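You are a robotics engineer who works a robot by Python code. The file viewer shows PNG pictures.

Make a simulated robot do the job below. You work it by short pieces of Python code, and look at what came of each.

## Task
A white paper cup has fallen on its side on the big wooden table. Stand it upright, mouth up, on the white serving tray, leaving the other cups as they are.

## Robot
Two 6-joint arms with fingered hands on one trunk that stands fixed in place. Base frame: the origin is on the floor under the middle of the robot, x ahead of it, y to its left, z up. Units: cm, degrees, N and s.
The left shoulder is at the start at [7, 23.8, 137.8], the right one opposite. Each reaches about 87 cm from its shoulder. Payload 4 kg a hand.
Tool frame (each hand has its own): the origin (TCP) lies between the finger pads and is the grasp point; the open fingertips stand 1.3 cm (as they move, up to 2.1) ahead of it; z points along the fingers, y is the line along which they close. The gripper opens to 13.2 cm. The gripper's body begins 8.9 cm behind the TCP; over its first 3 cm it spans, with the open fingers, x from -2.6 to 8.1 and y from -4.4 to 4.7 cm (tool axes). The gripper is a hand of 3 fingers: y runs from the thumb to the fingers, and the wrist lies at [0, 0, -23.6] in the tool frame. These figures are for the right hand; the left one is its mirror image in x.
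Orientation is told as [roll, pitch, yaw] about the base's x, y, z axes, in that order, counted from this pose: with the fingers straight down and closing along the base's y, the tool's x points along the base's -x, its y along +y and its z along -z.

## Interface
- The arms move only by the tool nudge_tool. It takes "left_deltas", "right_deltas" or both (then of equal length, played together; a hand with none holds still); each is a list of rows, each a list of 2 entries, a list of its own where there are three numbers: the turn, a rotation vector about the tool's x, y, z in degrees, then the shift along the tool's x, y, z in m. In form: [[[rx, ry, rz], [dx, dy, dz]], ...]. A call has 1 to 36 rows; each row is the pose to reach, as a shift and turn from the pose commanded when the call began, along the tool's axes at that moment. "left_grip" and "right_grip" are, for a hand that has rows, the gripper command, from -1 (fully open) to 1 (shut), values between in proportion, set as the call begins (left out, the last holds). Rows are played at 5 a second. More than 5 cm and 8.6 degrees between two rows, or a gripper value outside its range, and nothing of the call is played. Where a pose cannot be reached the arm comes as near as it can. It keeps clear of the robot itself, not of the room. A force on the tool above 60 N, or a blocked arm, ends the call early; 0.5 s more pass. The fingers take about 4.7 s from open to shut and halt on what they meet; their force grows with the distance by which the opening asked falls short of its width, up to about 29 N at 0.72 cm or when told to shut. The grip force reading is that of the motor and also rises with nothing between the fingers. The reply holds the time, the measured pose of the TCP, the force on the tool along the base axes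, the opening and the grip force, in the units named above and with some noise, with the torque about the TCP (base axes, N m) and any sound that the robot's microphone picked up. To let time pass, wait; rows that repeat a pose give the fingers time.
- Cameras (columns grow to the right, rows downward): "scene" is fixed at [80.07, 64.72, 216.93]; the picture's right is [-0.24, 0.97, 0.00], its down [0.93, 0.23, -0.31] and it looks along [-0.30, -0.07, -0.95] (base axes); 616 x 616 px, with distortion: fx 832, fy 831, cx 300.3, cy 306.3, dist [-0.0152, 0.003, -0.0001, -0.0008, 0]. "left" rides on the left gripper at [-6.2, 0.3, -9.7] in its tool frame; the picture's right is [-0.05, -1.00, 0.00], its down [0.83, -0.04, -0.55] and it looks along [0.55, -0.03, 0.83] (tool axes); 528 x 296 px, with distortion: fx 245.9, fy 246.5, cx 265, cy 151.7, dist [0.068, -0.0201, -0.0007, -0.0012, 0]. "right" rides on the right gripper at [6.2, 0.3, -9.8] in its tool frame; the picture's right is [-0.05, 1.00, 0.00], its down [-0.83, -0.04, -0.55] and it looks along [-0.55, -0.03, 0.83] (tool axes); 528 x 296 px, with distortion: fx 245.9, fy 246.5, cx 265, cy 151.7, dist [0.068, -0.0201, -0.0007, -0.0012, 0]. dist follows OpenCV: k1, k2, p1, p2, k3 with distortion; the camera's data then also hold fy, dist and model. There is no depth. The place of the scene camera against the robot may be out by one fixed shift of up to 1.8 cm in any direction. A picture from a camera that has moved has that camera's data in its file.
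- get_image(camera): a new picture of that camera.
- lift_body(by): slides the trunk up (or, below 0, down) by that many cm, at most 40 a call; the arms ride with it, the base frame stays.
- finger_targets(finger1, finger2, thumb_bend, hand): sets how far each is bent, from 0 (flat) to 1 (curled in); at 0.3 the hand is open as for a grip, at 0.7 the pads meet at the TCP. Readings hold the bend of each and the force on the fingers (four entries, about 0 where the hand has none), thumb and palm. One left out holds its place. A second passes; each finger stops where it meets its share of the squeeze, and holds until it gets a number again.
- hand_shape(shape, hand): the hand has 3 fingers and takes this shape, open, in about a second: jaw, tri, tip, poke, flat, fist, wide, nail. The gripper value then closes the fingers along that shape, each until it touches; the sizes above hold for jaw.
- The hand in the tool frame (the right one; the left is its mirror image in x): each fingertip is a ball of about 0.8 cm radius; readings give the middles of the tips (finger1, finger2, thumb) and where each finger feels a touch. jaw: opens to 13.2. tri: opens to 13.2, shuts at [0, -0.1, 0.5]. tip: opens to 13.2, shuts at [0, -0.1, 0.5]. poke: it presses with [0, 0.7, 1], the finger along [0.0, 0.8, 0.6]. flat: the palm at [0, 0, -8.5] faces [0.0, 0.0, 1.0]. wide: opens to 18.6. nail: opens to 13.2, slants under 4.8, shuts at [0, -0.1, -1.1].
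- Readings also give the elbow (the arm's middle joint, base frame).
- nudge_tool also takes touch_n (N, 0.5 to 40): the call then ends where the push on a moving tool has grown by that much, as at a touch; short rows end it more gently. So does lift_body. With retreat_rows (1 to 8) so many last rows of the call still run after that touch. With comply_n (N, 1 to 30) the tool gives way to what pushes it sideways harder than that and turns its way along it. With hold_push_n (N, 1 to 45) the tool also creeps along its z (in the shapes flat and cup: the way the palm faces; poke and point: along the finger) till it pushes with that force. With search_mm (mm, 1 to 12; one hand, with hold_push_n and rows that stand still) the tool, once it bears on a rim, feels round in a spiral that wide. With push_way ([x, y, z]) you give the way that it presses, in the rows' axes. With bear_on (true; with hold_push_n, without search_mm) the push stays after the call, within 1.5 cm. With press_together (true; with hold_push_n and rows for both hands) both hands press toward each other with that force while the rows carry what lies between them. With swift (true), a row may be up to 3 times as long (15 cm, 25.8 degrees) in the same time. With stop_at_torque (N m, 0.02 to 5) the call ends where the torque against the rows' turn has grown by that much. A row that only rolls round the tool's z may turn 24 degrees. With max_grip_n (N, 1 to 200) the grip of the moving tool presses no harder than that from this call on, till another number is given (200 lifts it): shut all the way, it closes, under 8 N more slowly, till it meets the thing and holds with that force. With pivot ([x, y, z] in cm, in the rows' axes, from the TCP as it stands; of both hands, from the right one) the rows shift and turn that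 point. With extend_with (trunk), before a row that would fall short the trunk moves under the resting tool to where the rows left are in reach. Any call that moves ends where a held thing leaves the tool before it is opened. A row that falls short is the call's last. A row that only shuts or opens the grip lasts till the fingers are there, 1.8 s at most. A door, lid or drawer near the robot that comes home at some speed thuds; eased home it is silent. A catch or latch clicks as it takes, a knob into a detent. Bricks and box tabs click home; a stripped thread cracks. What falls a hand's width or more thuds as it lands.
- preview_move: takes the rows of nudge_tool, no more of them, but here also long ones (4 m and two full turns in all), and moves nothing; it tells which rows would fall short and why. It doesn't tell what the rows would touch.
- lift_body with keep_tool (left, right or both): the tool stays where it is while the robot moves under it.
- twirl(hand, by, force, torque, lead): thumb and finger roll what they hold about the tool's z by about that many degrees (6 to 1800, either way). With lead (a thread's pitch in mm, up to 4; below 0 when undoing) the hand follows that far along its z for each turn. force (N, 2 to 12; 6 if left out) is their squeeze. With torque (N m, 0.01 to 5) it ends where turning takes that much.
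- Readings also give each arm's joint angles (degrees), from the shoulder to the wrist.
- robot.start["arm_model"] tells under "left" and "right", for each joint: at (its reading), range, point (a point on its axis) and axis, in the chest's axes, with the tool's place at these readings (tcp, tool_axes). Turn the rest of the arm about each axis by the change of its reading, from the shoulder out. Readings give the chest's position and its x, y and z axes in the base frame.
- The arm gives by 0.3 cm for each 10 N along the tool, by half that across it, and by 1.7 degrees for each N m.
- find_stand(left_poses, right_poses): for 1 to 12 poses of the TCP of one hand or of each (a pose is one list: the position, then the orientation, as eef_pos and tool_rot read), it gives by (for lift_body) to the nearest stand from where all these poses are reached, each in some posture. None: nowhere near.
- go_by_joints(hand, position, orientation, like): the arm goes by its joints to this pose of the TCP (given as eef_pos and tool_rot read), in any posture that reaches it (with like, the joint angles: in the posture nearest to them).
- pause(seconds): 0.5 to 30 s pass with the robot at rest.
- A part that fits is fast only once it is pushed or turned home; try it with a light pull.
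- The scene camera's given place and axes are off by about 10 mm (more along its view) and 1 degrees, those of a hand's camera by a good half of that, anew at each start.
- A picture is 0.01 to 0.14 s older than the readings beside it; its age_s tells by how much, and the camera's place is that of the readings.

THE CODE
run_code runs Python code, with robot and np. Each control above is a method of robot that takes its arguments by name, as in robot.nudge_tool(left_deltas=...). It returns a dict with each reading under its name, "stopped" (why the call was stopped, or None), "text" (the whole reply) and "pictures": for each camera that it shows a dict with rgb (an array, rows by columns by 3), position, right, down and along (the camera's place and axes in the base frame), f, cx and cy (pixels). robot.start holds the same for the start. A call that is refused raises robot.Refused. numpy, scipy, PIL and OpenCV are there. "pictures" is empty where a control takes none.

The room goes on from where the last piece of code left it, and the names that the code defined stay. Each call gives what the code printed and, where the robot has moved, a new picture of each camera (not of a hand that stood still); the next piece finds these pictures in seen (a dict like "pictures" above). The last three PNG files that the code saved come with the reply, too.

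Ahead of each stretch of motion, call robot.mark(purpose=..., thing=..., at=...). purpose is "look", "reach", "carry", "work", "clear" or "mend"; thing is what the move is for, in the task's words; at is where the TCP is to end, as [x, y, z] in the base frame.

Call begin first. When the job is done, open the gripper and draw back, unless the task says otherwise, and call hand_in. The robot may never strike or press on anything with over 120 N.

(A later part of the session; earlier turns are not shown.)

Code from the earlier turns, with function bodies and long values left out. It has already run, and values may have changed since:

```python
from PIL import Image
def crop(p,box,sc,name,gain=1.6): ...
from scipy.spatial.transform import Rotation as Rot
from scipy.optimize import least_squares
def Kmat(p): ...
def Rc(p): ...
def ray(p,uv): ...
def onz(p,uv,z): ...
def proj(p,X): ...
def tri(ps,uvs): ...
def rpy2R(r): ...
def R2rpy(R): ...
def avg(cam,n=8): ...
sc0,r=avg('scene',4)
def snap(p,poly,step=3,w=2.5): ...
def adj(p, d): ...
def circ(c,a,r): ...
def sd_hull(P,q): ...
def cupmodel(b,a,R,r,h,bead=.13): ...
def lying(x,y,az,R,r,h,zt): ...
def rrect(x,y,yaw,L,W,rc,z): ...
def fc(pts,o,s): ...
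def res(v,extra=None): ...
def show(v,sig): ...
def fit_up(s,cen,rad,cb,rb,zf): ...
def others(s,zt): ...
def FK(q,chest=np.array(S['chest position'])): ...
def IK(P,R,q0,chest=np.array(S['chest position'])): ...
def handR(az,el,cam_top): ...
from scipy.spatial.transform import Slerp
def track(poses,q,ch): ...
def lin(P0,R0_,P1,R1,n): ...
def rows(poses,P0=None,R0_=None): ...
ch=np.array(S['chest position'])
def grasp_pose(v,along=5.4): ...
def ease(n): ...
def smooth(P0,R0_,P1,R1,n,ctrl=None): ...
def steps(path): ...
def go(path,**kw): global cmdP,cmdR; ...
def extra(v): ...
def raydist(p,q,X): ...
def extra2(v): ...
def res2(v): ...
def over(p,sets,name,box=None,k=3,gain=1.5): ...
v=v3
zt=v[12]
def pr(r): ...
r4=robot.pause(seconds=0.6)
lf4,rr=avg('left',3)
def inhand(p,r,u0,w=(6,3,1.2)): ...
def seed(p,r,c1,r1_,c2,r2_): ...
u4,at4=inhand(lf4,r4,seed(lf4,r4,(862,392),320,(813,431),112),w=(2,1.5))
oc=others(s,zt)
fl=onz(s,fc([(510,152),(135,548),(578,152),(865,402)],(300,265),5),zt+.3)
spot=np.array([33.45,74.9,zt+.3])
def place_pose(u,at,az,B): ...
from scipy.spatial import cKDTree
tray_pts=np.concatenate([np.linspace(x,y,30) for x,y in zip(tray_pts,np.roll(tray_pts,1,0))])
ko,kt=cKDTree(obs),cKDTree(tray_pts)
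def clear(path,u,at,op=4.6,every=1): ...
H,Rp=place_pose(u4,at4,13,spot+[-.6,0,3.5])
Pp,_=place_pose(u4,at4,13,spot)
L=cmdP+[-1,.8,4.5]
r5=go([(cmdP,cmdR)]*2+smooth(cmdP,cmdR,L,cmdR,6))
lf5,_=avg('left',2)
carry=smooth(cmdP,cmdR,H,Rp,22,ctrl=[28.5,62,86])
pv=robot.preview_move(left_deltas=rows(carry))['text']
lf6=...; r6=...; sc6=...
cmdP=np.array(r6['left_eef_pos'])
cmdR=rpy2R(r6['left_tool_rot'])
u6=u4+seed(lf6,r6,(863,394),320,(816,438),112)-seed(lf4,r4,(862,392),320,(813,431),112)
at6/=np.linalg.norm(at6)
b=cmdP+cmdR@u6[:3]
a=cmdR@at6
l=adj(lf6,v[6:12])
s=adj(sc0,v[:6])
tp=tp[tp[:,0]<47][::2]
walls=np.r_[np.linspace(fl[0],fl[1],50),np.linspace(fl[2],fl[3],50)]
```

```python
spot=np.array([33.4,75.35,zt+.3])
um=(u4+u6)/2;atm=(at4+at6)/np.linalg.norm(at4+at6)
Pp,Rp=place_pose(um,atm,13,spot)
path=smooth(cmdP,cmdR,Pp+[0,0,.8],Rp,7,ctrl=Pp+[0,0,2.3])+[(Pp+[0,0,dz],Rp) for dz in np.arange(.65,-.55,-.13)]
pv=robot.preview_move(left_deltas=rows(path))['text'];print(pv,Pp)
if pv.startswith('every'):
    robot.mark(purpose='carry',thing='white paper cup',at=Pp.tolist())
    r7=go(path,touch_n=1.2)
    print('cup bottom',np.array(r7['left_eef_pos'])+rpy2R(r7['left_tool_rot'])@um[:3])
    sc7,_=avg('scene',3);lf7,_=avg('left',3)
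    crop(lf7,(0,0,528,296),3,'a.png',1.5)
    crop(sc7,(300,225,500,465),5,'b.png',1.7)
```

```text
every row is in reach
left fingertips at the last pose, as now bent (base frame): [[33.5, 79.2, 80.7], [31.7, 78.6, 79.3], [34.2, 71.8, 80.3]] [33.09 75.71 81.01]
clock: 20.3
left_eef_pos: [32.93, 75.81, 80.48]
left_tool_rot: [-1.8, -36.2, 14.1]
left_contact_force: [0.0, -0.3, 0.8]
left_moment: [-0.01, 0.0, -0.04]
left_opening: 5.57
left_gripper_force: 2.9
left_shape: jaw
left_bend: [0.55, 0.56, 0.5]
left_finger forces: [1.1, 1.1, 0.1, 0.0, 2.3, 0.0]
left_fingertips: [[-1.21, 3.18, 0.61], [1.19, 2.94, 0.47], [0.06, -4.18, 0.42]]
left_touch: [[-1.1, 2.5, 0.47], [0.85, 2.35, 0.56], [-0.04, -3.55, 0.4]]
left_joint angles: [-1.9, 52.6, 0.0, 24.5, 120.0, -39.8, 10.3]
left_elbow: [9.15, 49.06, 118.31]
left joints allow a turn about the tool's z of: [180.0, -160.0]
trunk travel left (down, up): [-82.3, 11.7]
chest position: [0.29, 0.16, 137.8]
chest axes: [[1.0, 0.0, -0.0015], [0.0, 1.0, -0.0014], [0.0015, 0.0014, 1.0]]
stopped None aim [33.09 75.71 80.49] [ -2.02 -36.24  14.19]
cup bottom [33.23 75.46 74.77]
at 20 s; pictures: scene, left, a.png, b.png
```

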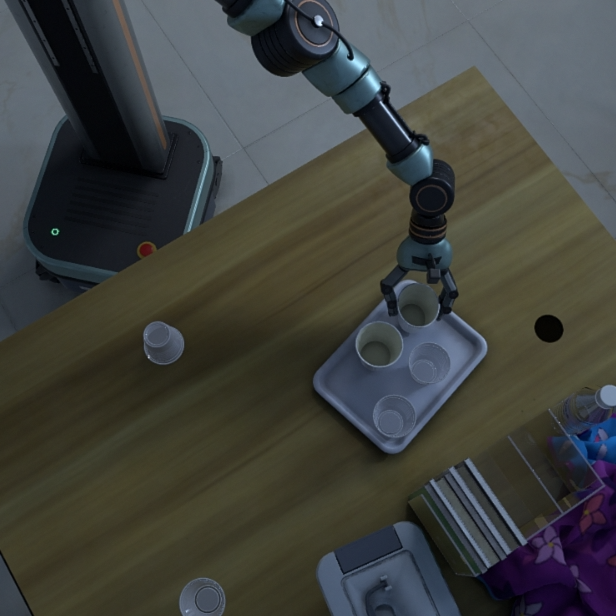

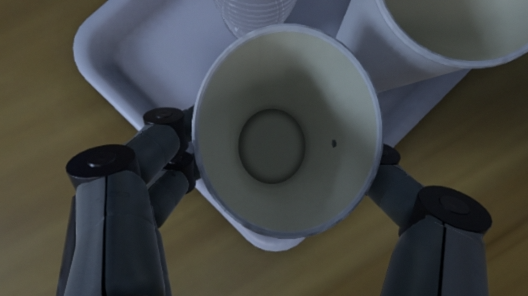

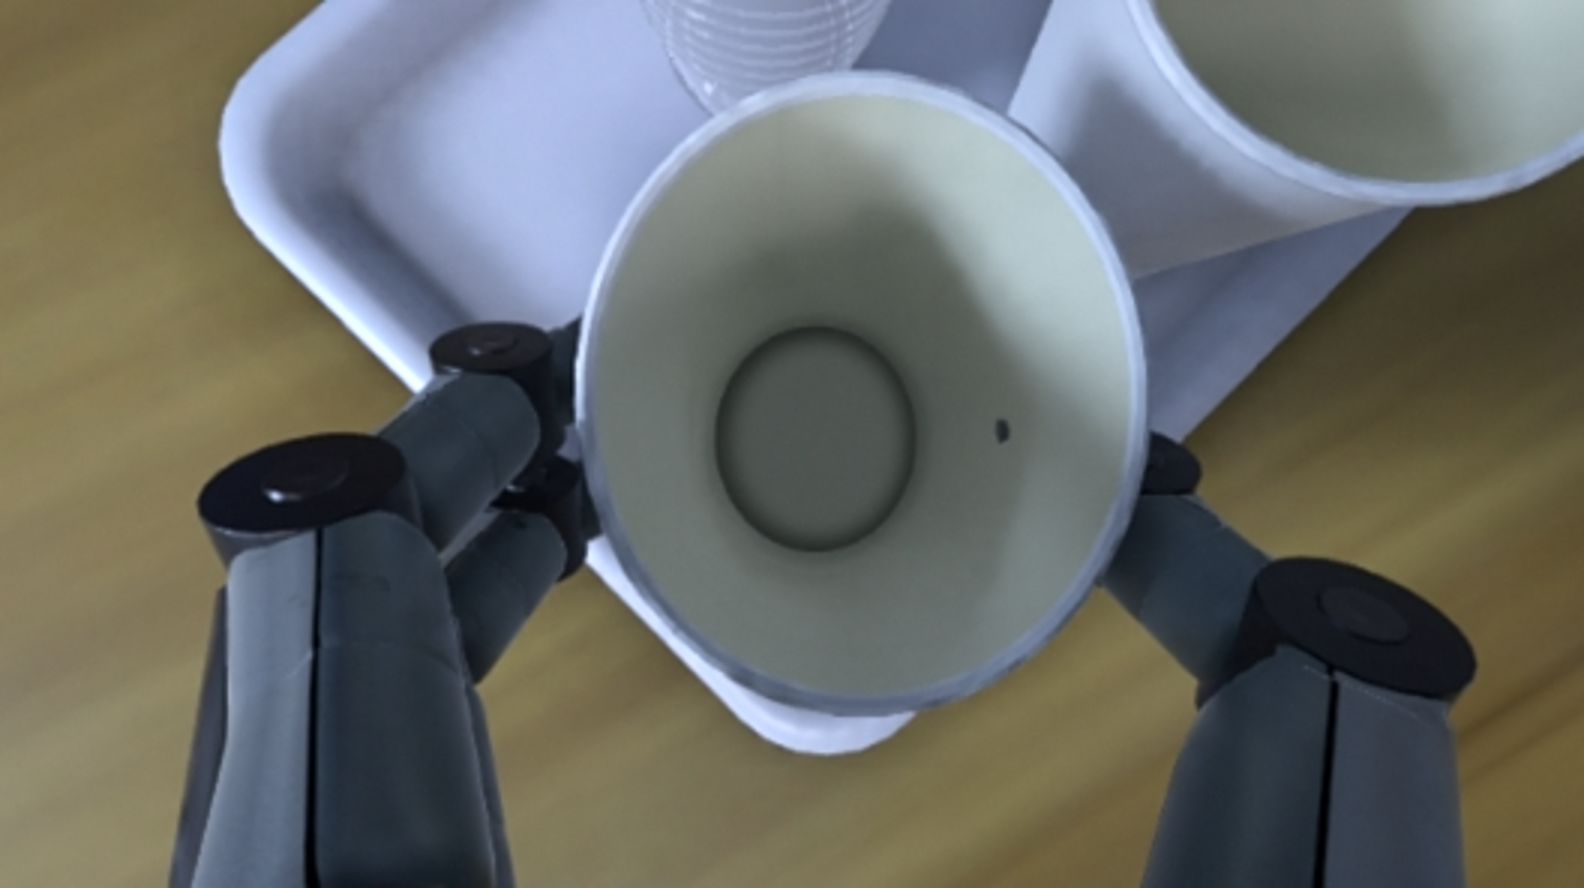

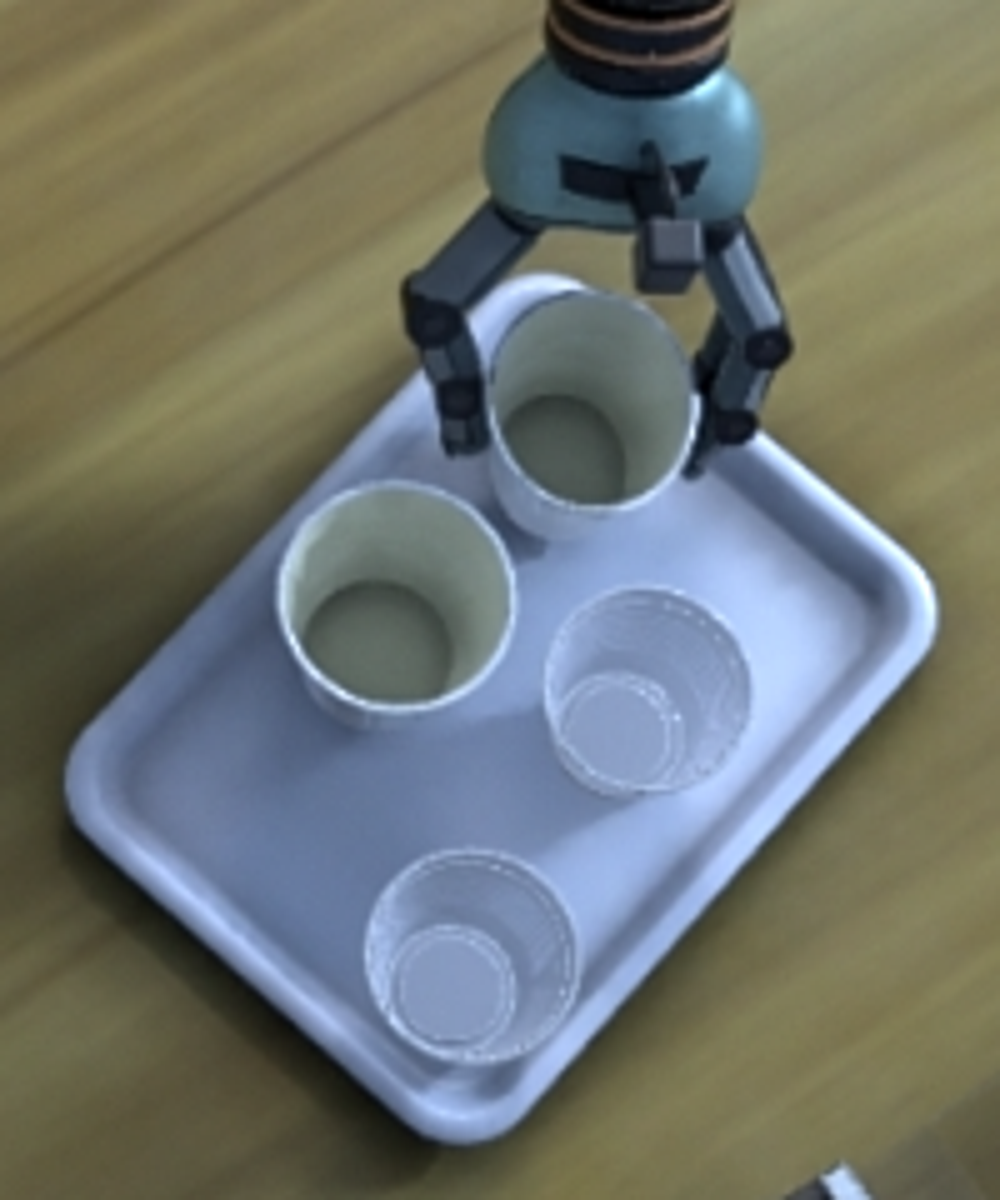

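```python
l6=adj(lf6,v[6:12]);l7=adj(lf7,v[6:12])
n7=snap(lf7,fc([(1126,3),(1150,60),(1200,118),(1270,168),(1350,198),(1430,207),(1510,194),(1580,160)],(0,0),3),4,1.0)
n6=np.r_[snap(lf6,fc([(973,3),(973,50),(990,95)],(0,0),3),4,1.0),snap(lf6,fc([(1125,246),(1190,254),(1260,242),(1320,208),(1370,155),(1392,105)],(0,0),3),4,1.0)]
def f(u): return np.concatenate([np.linalg.norm(onz(l,q,u[2])[:,:2]-u[:2],axis=1)-u[3] for l,q in((l6,n6),(l7,n7))])
o=least_squares(f,[41.6,70,84,3.9]);print('neighbour rim',o.x,o.fun.std())
o=least_squares(lambda u:f(np.r_[u,v[16]]),[41.6,70,84]);print('same R',o.x,o.fun.std())
t7=np.concatenate([snap(lf7,fc(q,(0,0),3),5,1.5) for q in([(322,3),(240,80),(220,130),(222,185),(250,232),(410,385)],[(592,572),(750,730),(800,753),(860,752),(908,722)],[(1192,435),(1405,215)])])
t6=np.concatenate([snap(lf6,fc(q,(0,0),3),5,1.5) for q in([(458,3),(325,122),(301,170),(305,220),(335,262),(424,347)],[(1158,347),(1252,252)])])
def g(u): return np.concatenate([sd_hull(rrect(u[0],u[1],u[2],*v[27:30],0)[:,:2],onz(l,q,u[3])[:,:2]) for l,q in((l6,t6),(l7,t7))])
o=least_squares(g,[*v[24:27],76.7]);print('tray',o.x,o.fun.std())
print('held rim z',(np.array(r7['left_eef_pos'])+rpy2R(r7['left_tool_rot'])@(um[:3]+atm*(v[18]-.13))))
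```

```text
neighbour rim [41.12 70.4  84.05  3.87] 0.0727509570773107
same R [41.36 70.28 83.83] 0.075637076373395
tray [ 42.03  74.78 -30.37  76.64] 0.06026099729249996
held rim z [33.25 75.44 83.92]
at 20 s; pictures: none, as the robot has not moved
```

```python
path=[(cmdP+[0,0,-dz],cmdR) for dz in np.arange(.1,.65,.1)]
pv=robot.preview_move(left_deltas=rows(path))['text'];print(pv)
robot.mark(purpose='carry',thing='white paper cup',at=(cmdP+[0,0,-.3]).tolist())
r8=go(path,touch_n=1.0)
lf8,_=avg('left',3);crop(lf8,(0,0,528,296),3,'a.png',1.5)
```

```text
every row is in reach
left fingertips at the last pose, as now bent (base frame): [[33.5, 79.2, 80.1], [31.7, 78.6, 78.7], [34.2, 71.8, 79.7]]
clock: 21.4
left_eef_pos: [33.07, 75.84, 80.31]
left_tool_rot: [-1.9, -36.2, 14.1]
left_contact_force: [0.3, 0.4, 0.1]
left_moment: [0.02, -0.01, 0.01]
left_opening: 5.55
left_gripper_force: 2.8
left_shape: jaw
left_bend: [0.56, 0.57, 0.5]
left_finger forces: [1.1, 1.3, 0.0, 0.0, 2.2, 0.0]
left_fingertips: [[-1.21, 3.18, 0.61], [1.19, 2.94, 0.47], [0.06, -4.18, 0.42]]
left_touch: [[-1.18, 2.51, 0.48], [0.87, 2.38, 0.59], [-0.12, -3.48, 0.31]]
left_joint angles: [-0.9, 52.4, 0.0, 23.3, 119.7, -40.1, 9.6]
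left_elbow: [9.64, 48.99, 118.1]
left joints allow a turn about the tool's z of: [180.0, -170.0]
trunk travel left (down, up): [-82.3, 11.7]
chest position: [0.26, 0.18, 137.8]
chest axes: [[1.0, 0.0, -0.0013], [0.0, 1.0, -0.0015], [0.0013, 0.0015, 1.0]]
stopped in row 3 (left hand): the force on the tool changed by as much as was asked; the commanded pose now lies on the row's line, as far along as the tool got
stopped stopped in row 3 (left hand): the force on the tool changed by as much as was asked; the commanded pose now lies on the row's line, as far along as the tool got aim [33.09 75.71 79.89] [ -2.02 -36.24  14.19]
at 21 s; pictures: scene, a.png
```

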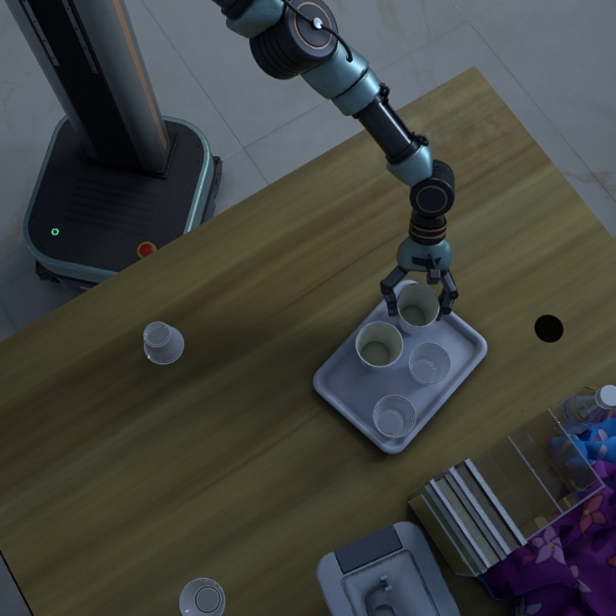

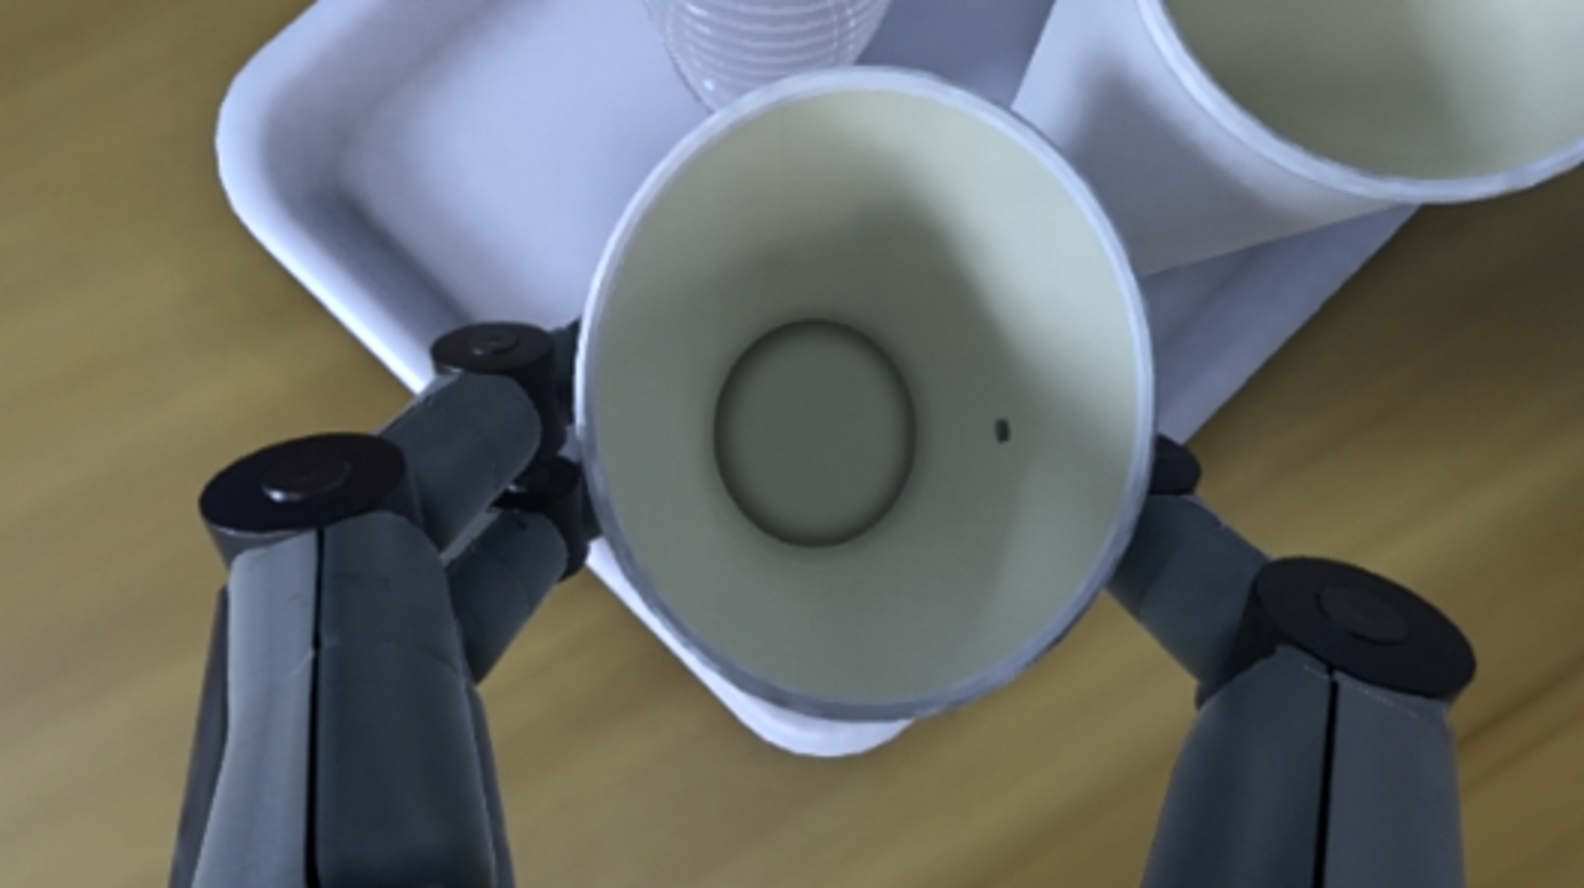

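```python
Bf=cmdP+cmdR@um[:3]
E=cmdP+np.array([-5.5,-2.5,15]);RE=handR(13,74,True)
out=smooth(cmdP,cmdR,E,RE,12,ctrl=cmdP+cmdR@np.array([0,-.5,-7.]))
mine=cKDTree(np.concatenate([circ(Bf+[0,0,h],[0,0,1],v[17]+(v[16]-v[17])*h/v[18]) for h in np.linspace(0,v[18],12)]))
hand=np.array([[x,sy*(6.4+dy),z] for x,sy in((1.2,1),(-1.2,1),(0,-1)) for z,dy in((.5,0),(-1.5,.1),(-3.7,-.1),(-6,-1.5))])
for P,R in [(cmdP,cmdR)]+out:
    W=P+hand@R.T;print(P,round(mine.query(W)[0].min()-.9,1),round(ko.query(W+[.4,-.5,0])[0].min()-.9,1))
print(robot.preview_move(left_deltas=rows(out))['text'])
print(track(out,r8['left_joint angles'],ch)[::2])
robot.mark(purpose='clear',thing='white paper cup',at=E.tolist())
r9=go([(cmdP,cmdR)],left_grip=-0.68)
sc9,_=avg('scene',3);lf9,_=avg('left',3)
crop(lf9,(0,0,528,296),3,'a.png',1.5)
crop(sc9,(300,225,500,465),5,'b.png',1.7)
```

```text
[33.07 75.84 80.31] 1.4 2.1
[32.74 75.73 80.79] 1.6 2.3
[32.26 75.57 81.56] 1.6 2.7
[31.66 75.36 82.58] 1.7 3.2
[31.01 75.12 83.84] 1.7 3.8
[30.35 74.86 85.29] 2.2 4.5
[29.72 74.58 86.89] 3.2 5.5
[29.14 74.31 88.58] 4.6 6.7
[28.65 74.05 90.28] 6.1 8.1
[28.24 73.81 91.91] 7.6 9.4
[27.93 73.6  93.36] 9.0 10.7
[27.7  73.44 94.53] 10.1 11.7
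[27.57 73.34 95.31] 10.9 12.4
left hand would fall short: row 8, 9, 10, 11, 12 (row 8: joint 4 at its end (1 is at the shoulder); short by 1.8 cm and 2.0 degrees; the last pose is in reach with the trunk moved by 10.0 cm; with extend_with the robot looks for a place from which the rows are in reach)
left fingertips at the last pose, as now bent (base frame): [[28.0, 76.7, 95.2], [25.8, 76.0, 94.6], [28.5, 69.2, 95.0]]
[[ -1.96  52.88   0.    24.8  117.95 -40.14  12.24   0.  ]
 [-15.36  57.89   0.    40.23 117.47 -35.75  25.71   0.  ]
 [-29.48  66.14   0.    52.85 120.18 -31.79  37.37   0.  ]
 [-52.48  82.05   0.    62.87 145.83 -24.21  34.68   0.  ]
 [-60.21  89.99   0.    60.34 157.08 -29.2   32.23   2.26]
 [-54.7   89.99   0.    57.16 145.28 -37.68  41.14   3.93]]
clock: 23.0
left_eef_pos: [33.08, 75.84, 80.33]
left_tool_rot: [-1.8, -36.2, 14.1]
left_contact_force: [-0.1, 0.5, -1.1]
left_mean force: [0.02, -0.12, -0.04]
left_moment: [0.01, 0.0, 0.03]
left_opening: 11.11
left_gripper_force: 0.0
left_shape: jaw
left_bend: [0.36, 0.37, 0.37]
left_finger forces: [0.0, 0.0, 0.1, 0.0, 0.0, 0.0]
left_fingertips: [[-1.16, 6.33, 0.63], [1.19, 6.37, 0.59], [0.01, -6.46, 0.45]]
left_joint angles: [-0.9, 52.4, 0.0, 23.3, 119.7, -40.1, 9.6]
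left_elbow: [9.64, 48.99, 118.1]
left joints allow a turn about the tool's z of: [180.0, -170.0]
trunk travel left (down, up): [-82.3, 11.7]
chest position: [0.28, 0.16, 137.8]
chest axes: [[1.0, 0.0, -0.0014], [0.0, 1.0, -0.0014], [0.0014, 0.0014, 1.0]]
stopped None aim [33.07 75.84 80.31] [ -1.9 -36.2  14.1]
at 23 s; pictures: scene, left, a.png, b.png
```

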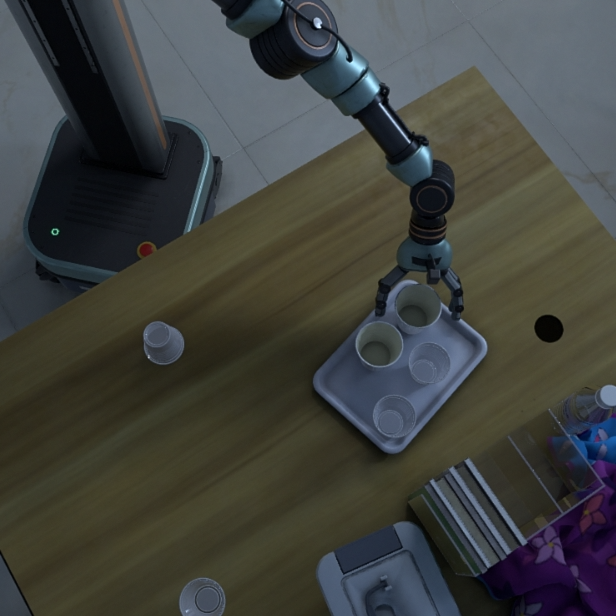

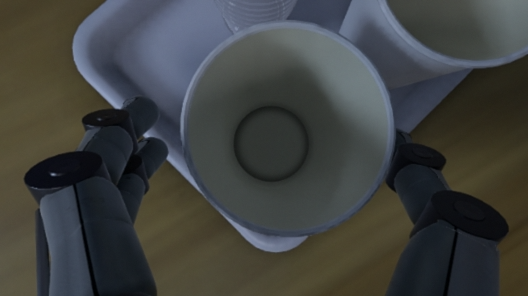

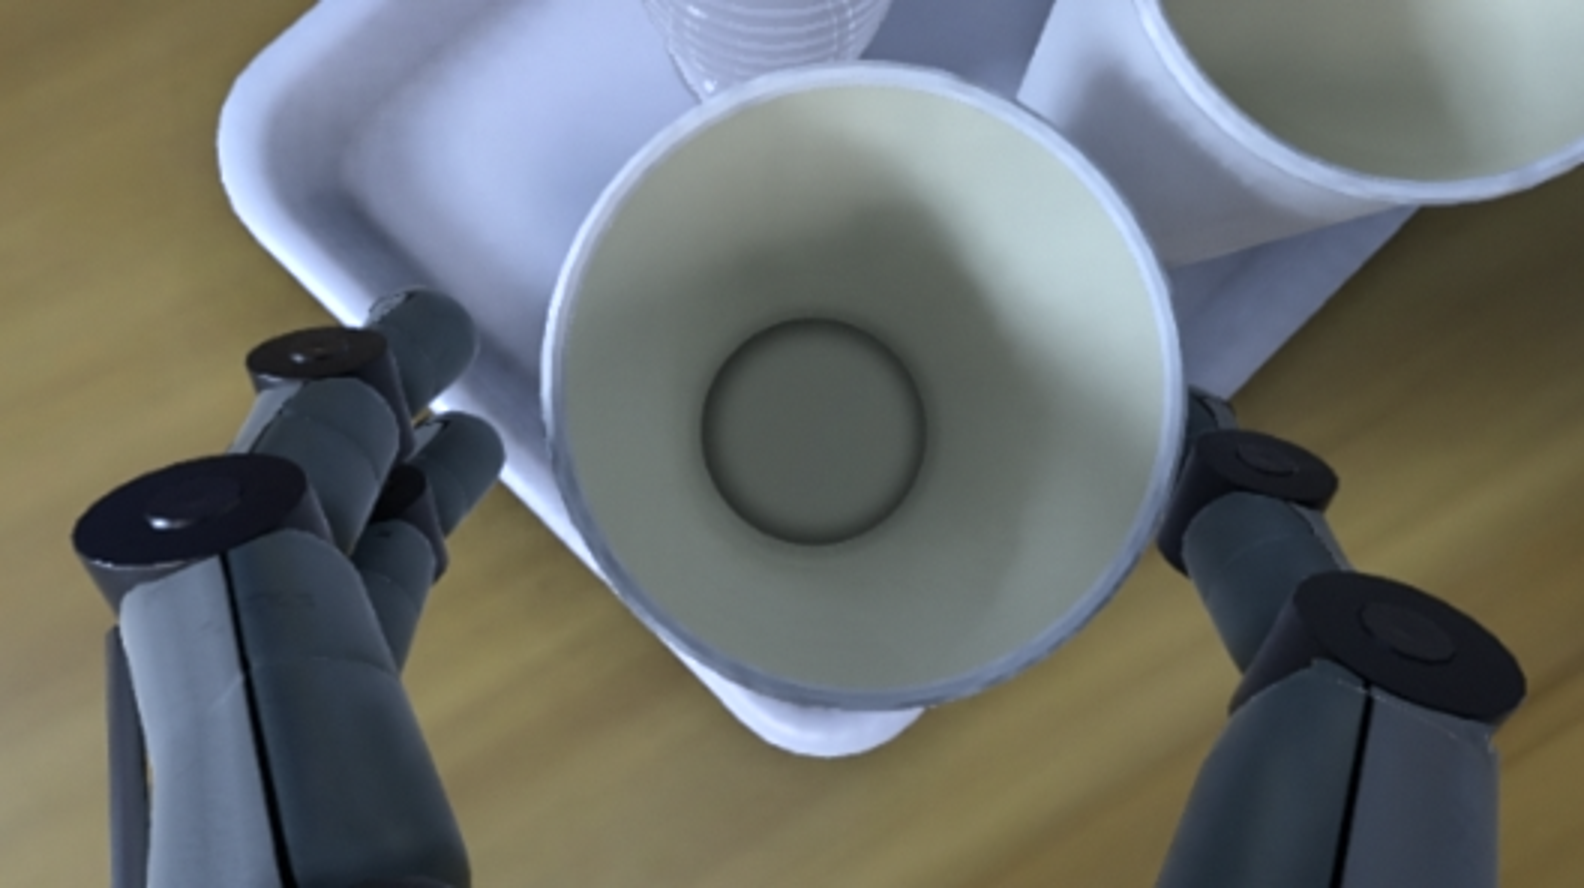

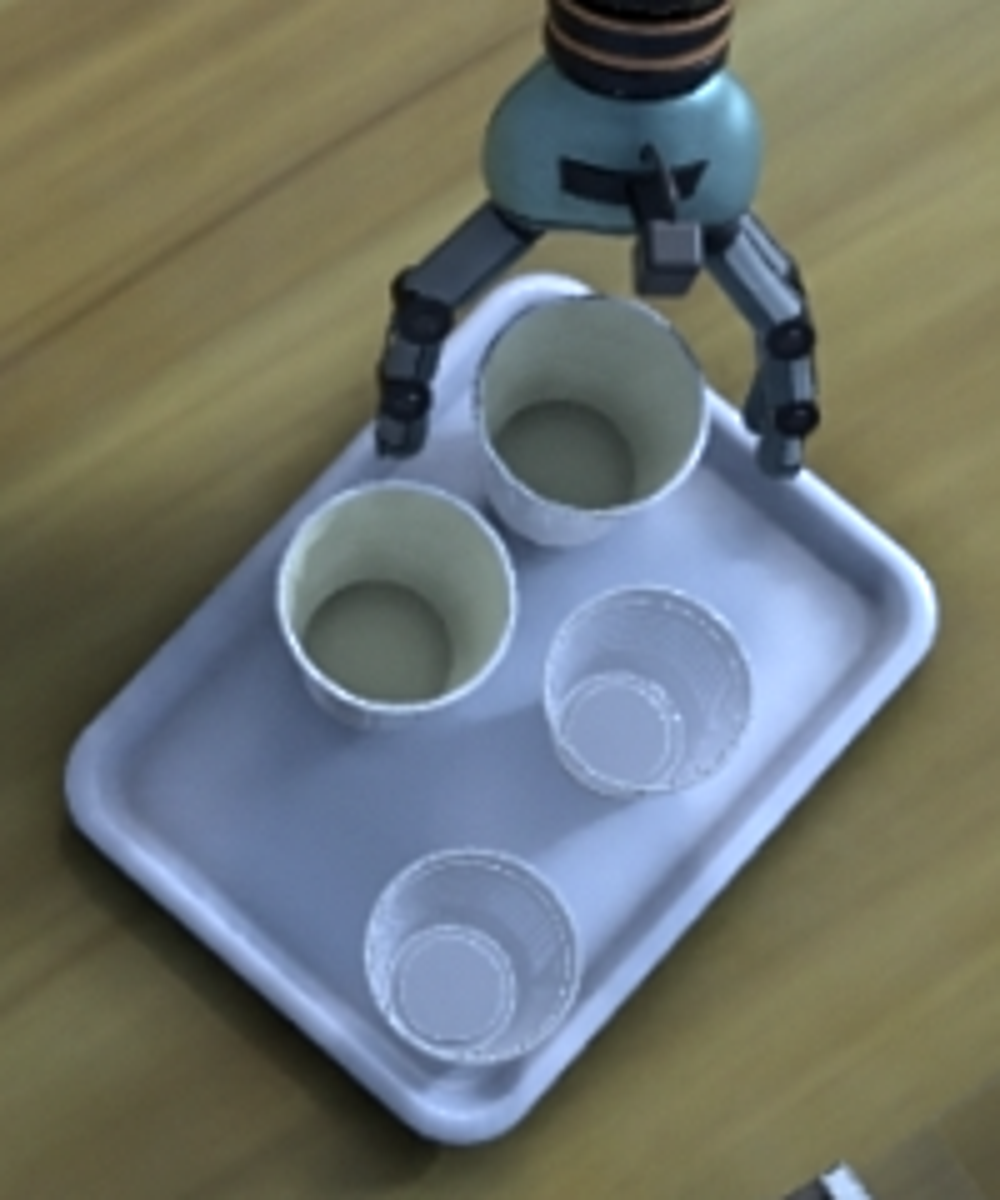

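```python
E=np.array([34.,61,97.]);RE=handR(8,84,True)
def cubic(P0,C1,C2,P1,R0_,R1,n):
    sl=Slerp([0,1],Rot.from_matrix([R0_,R1]))
    return [((1-t)**3*P0+3*t*(1-t)**2*C1+3*t*t*(1-t)*C2+t**3*P1,sl(min(1-(1-min(t,1))**1.5,1)).as_matrix()) for t in ease(n)]
out=cubic(cmdP,cmdP+[-1.5,-.3,8],np.array([32.5,75,96.]),E,cmdR,RE,15)
cl=[]
for P,R in out:
    W=P+hand@R.T;cl.append((mine.query(W)[0].min()-.9,ko.query(W+[.4,-.5,0])[0].min()-.9))
cl=np.array(cl);print(cl.T,steps(out))
pv=robot.preview_move(left_deltas=rows(out))['text'];print(pv)
T=track(out,r9['left_joint angles'],ch);print(T[::2])
if pv.startswith('every') and cl.min()>1.2 and T[:,1].max()<82:
    robot.mark(purpose='clear',thing='white paper cup',at=E.tolist())
    r10=go(out)
    sc10,_=avg('scene',3)
    crop(sc10,(300,265,500,465),5,'b.png',1.6)
    d=np.abs(sc10['rgb']-sc0['rgb']*sc10['rgb'].mean()/sc0['rgb'].mean()).max(2)
    Image.fromarray(np.clip(d*5,0,255).astype(np.uint8)).save('c.png')
```

```text
[[ 1.47  1.36  1.3   1.55  2.44  3.6   5.02  6.5   7.95  9.25 10.2  10.79 11.33 11.89 12.37]
 [ 2.12  2.18  2.32  2.55  3.21  4.39  5.82  7.32  8.82 10.28 10.76 10.94 11.15 11.36 11.54]] (np.float64(2.1586997712412472), np.float64(3.159930449299013))
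left hand would fall short: row 8, 9, 10, 11, 12, 13, 14, 15 (row 8: the arm can't take that pose from this posture; short by 0.9 cm and 1.0 degrees; the last pose is in reach with the trunk moved by 10.0 cm; with extend_with the robot looks for a place from which the rows are in reach)
left fingertips at the last pose, as now bent (base frame): [[34.3, 67.4, 96.6], [31.9, 67.1, 96.4], [34.9, 54.5, 96.7]]
[[ -1.98  53.29   0.    25.52 116.36 -40.33  13.89   0.  ]
 [-12.92  58.99   0.    40.12 111.02 -38.57  30.38   0.  ]
 [-22.28  66.89   0.    51.12 107.46 -39.65  44.93   0.  ]
 [-34.12  77.86   0.    60.38 111.65 -39.54  55.2    0.  ]
 [-45.82  89.99   0.    65.51 121.83 -38.91  59.66   1.  ]
 [-38.97  89.99   0.    70.88 108.62 -47.48  71.99   2.37]
 [-35.06  89.99   0.    78.61  99.32 -52.47  83.41   3.21]
 [-33.61  89.99   0.    84.93  93.72 -54.31  91.7    3.57]]
at 23 s; pictures: scene
```

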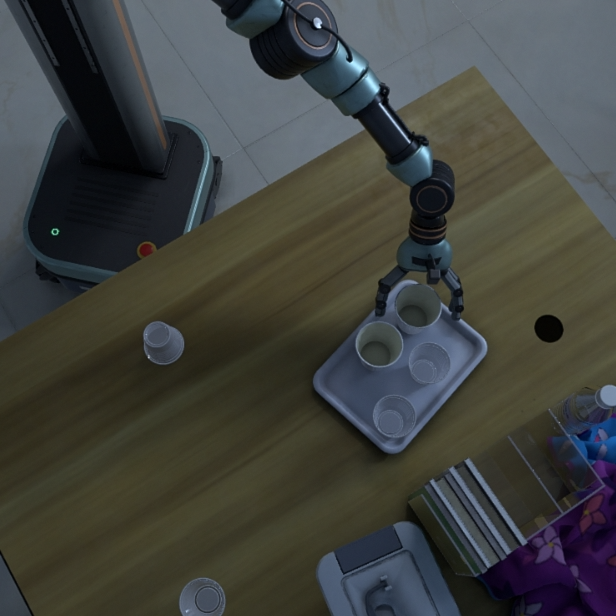

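```python
E=np.array([36.5,56,94.5]);RE=handR(5,90,True)
out=cubic(cmdP,cmdP+[-1.2,-.3,8],np.array([34.5,76,93.]),E,cmdR,RE,15)
cl=[]
for P,R in out:
    W=P+hand@R.T;cl.append((mine.query(W)[0].min()-.9,ko.query(W+[-.4,.5,-.5])[0].min()-.9))
cl=np.array(cl);print(cl.T,steps(out))
pv=robot.preview_move(left_deltas=rows(out))['text'];print(pv)
T=track(out,r9['left_joint angles'],ch);print(T[::2])
if pv.startswith('every') and cl.min()>1.2 and T[:,1].max()<84:
    robot.mark(purpose='clear',thing='white paper cup',at=E.tolist())
    r10=go(out)
    sc10,_=avg('scene',3)
    crop(sc10,(300,265,500,465),5,'b.png',1.6)
    d=np.abs(sc10['rgb']-sc0['rgb']*sc10['rgb'].mean()/sc0['rgb'].mean()).max(2)
    Image.fromarray(np.clip(d*5,0,255).astype(np.uint8)).save('c.png')
```

```text
[[ 1.45  1.36  1.32  1.43  2.    2.72  3.74  4.96  6.41  7.54  7.84  8.63  9.99 11.55 12.85]
 [ 2.96  2.96  2.95  3.03  3.12  3.57  4.33  5.31  6.5   7.52  7.24  7.36  7.75  8.34  8.99]] (np.float64(2.926395812640439), np.float64(3.825877189039344))
every row is in reach
left fingertips at the last pose, as now bent (base frame): [[37.1, 62.4, 94.0], [34.7, 62.1, 94.0], [37.0, 49.5, 94.2]]
[[ -1.56  53.28   0.    25.23 115.61 -40.57  14.1    0.  ]
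 [-10.38  58.48   0.    38.44 107.5  -40.32  30.96   0.  ]
 [-14.76  64.16   0.    47.13  98.71 -44.96  45.33   0.  ]
 [-16.4   68.93   0.    54.43  91.38 -52.13  56.7    0.  ]
 [-18.24  72.93   0.    63.45  86.43 -58.67  67.45   0.  ]
 [-21.44  76.76   0.    74.74  83.77 -62.61  79.18   0.  ]
 [-22.93  78.54   0.    85.86  80.32 -65.62  90.74   0.  ]
 [-21.66  76.93   0.    93.46  75.7  -69.26  98.58   0.  ]]
clock: 26.5
left_eef_pos: [36.73, 55.99, 94.67]
left_tool_rot: [0.2, 0.1, 5.3]
left_contact_force: [-1.0, -0.3, 0.1]
left_moment: [0.02, 0.01, -0.02]
left_opening: 11.11
left_gripper_force: 0.1
left_shape: jaw
left_bend: [0.36, 0.37, 0.37]
left_finger forces: [0.1, 0.1, 0.0, 0.0, 0.1, 0.0]
left_fingertips: [[-1.2, 6.39, 0.66], [1.19, 6.37, 0.59], [0.01, -6.46, 0.45]]
left_joint angles: [-22.2, 78.1, 0.0, 94.0, 76.2, -68.7, 99.7]
left_elbow: [7.19, 55.05, 130.63]
left joints allow a turn about the tool's z of: [270.0, -70.0]
trunk travel left (down, up): [-82.3, 11.7]
chest position: [0.3, 0.13, 137.8]
chest axes: [[1.0, 0.0, -0.0016], [0.0, 1.0, -0.0012], [0.0016, 0.0012, 1.0]]
stopped None aim [36.5 56.  94.5] [-0. -0.  5.]
at 26 s; pictures: scene, left, b.png, c.png
```

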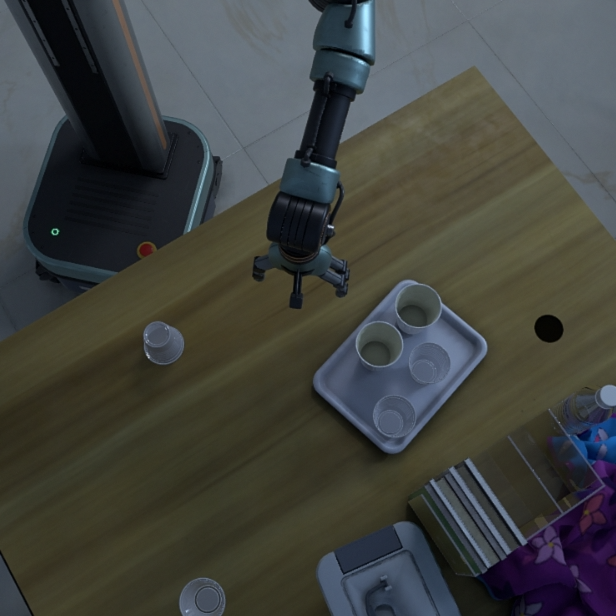

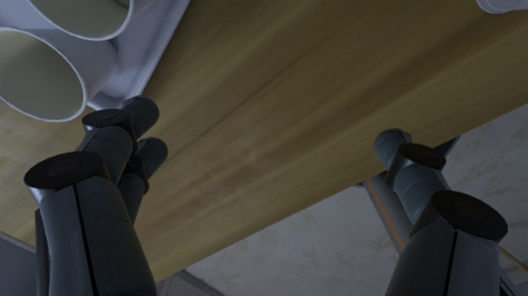

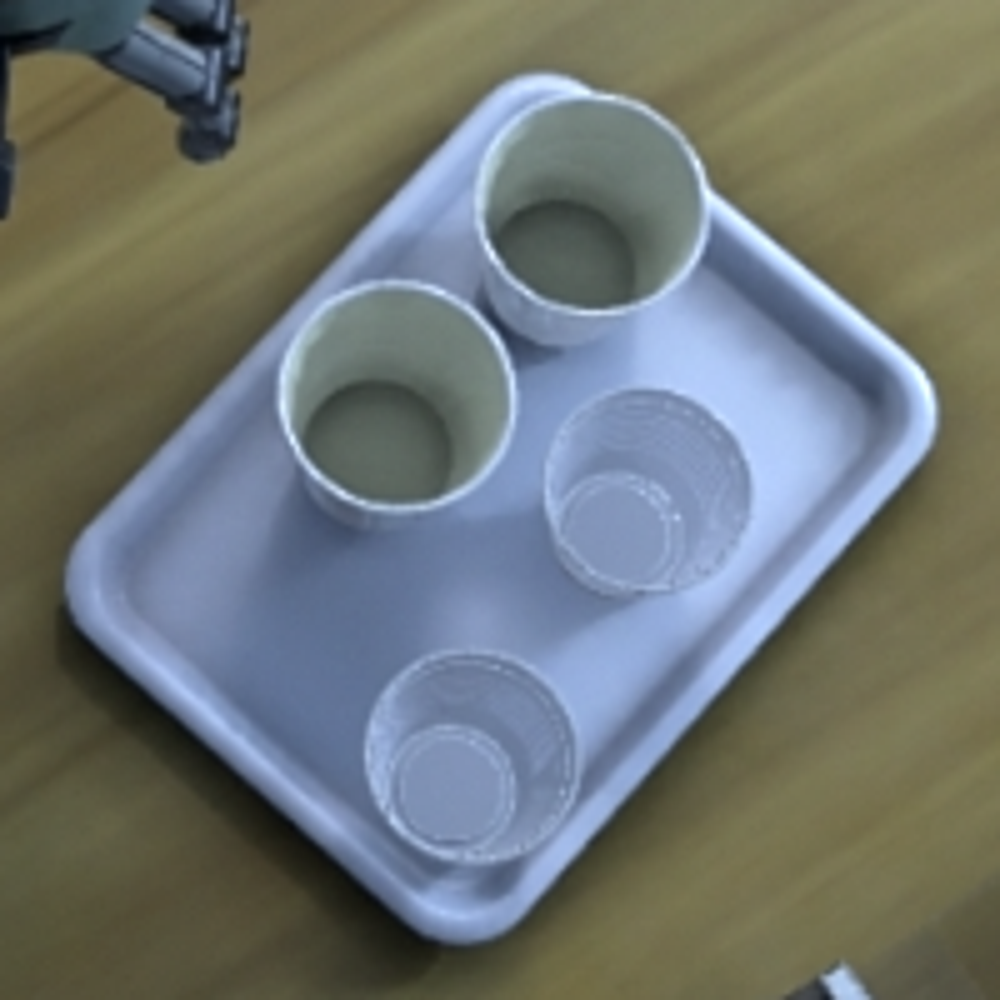

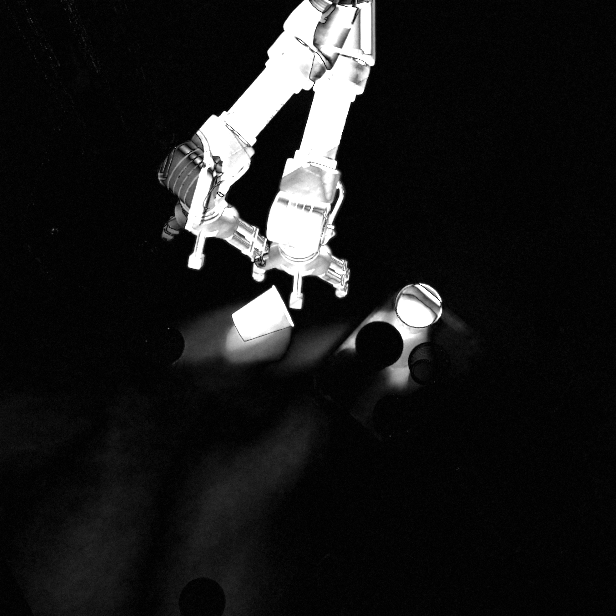

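Request:
hand_in()

```text
Handed in.
```

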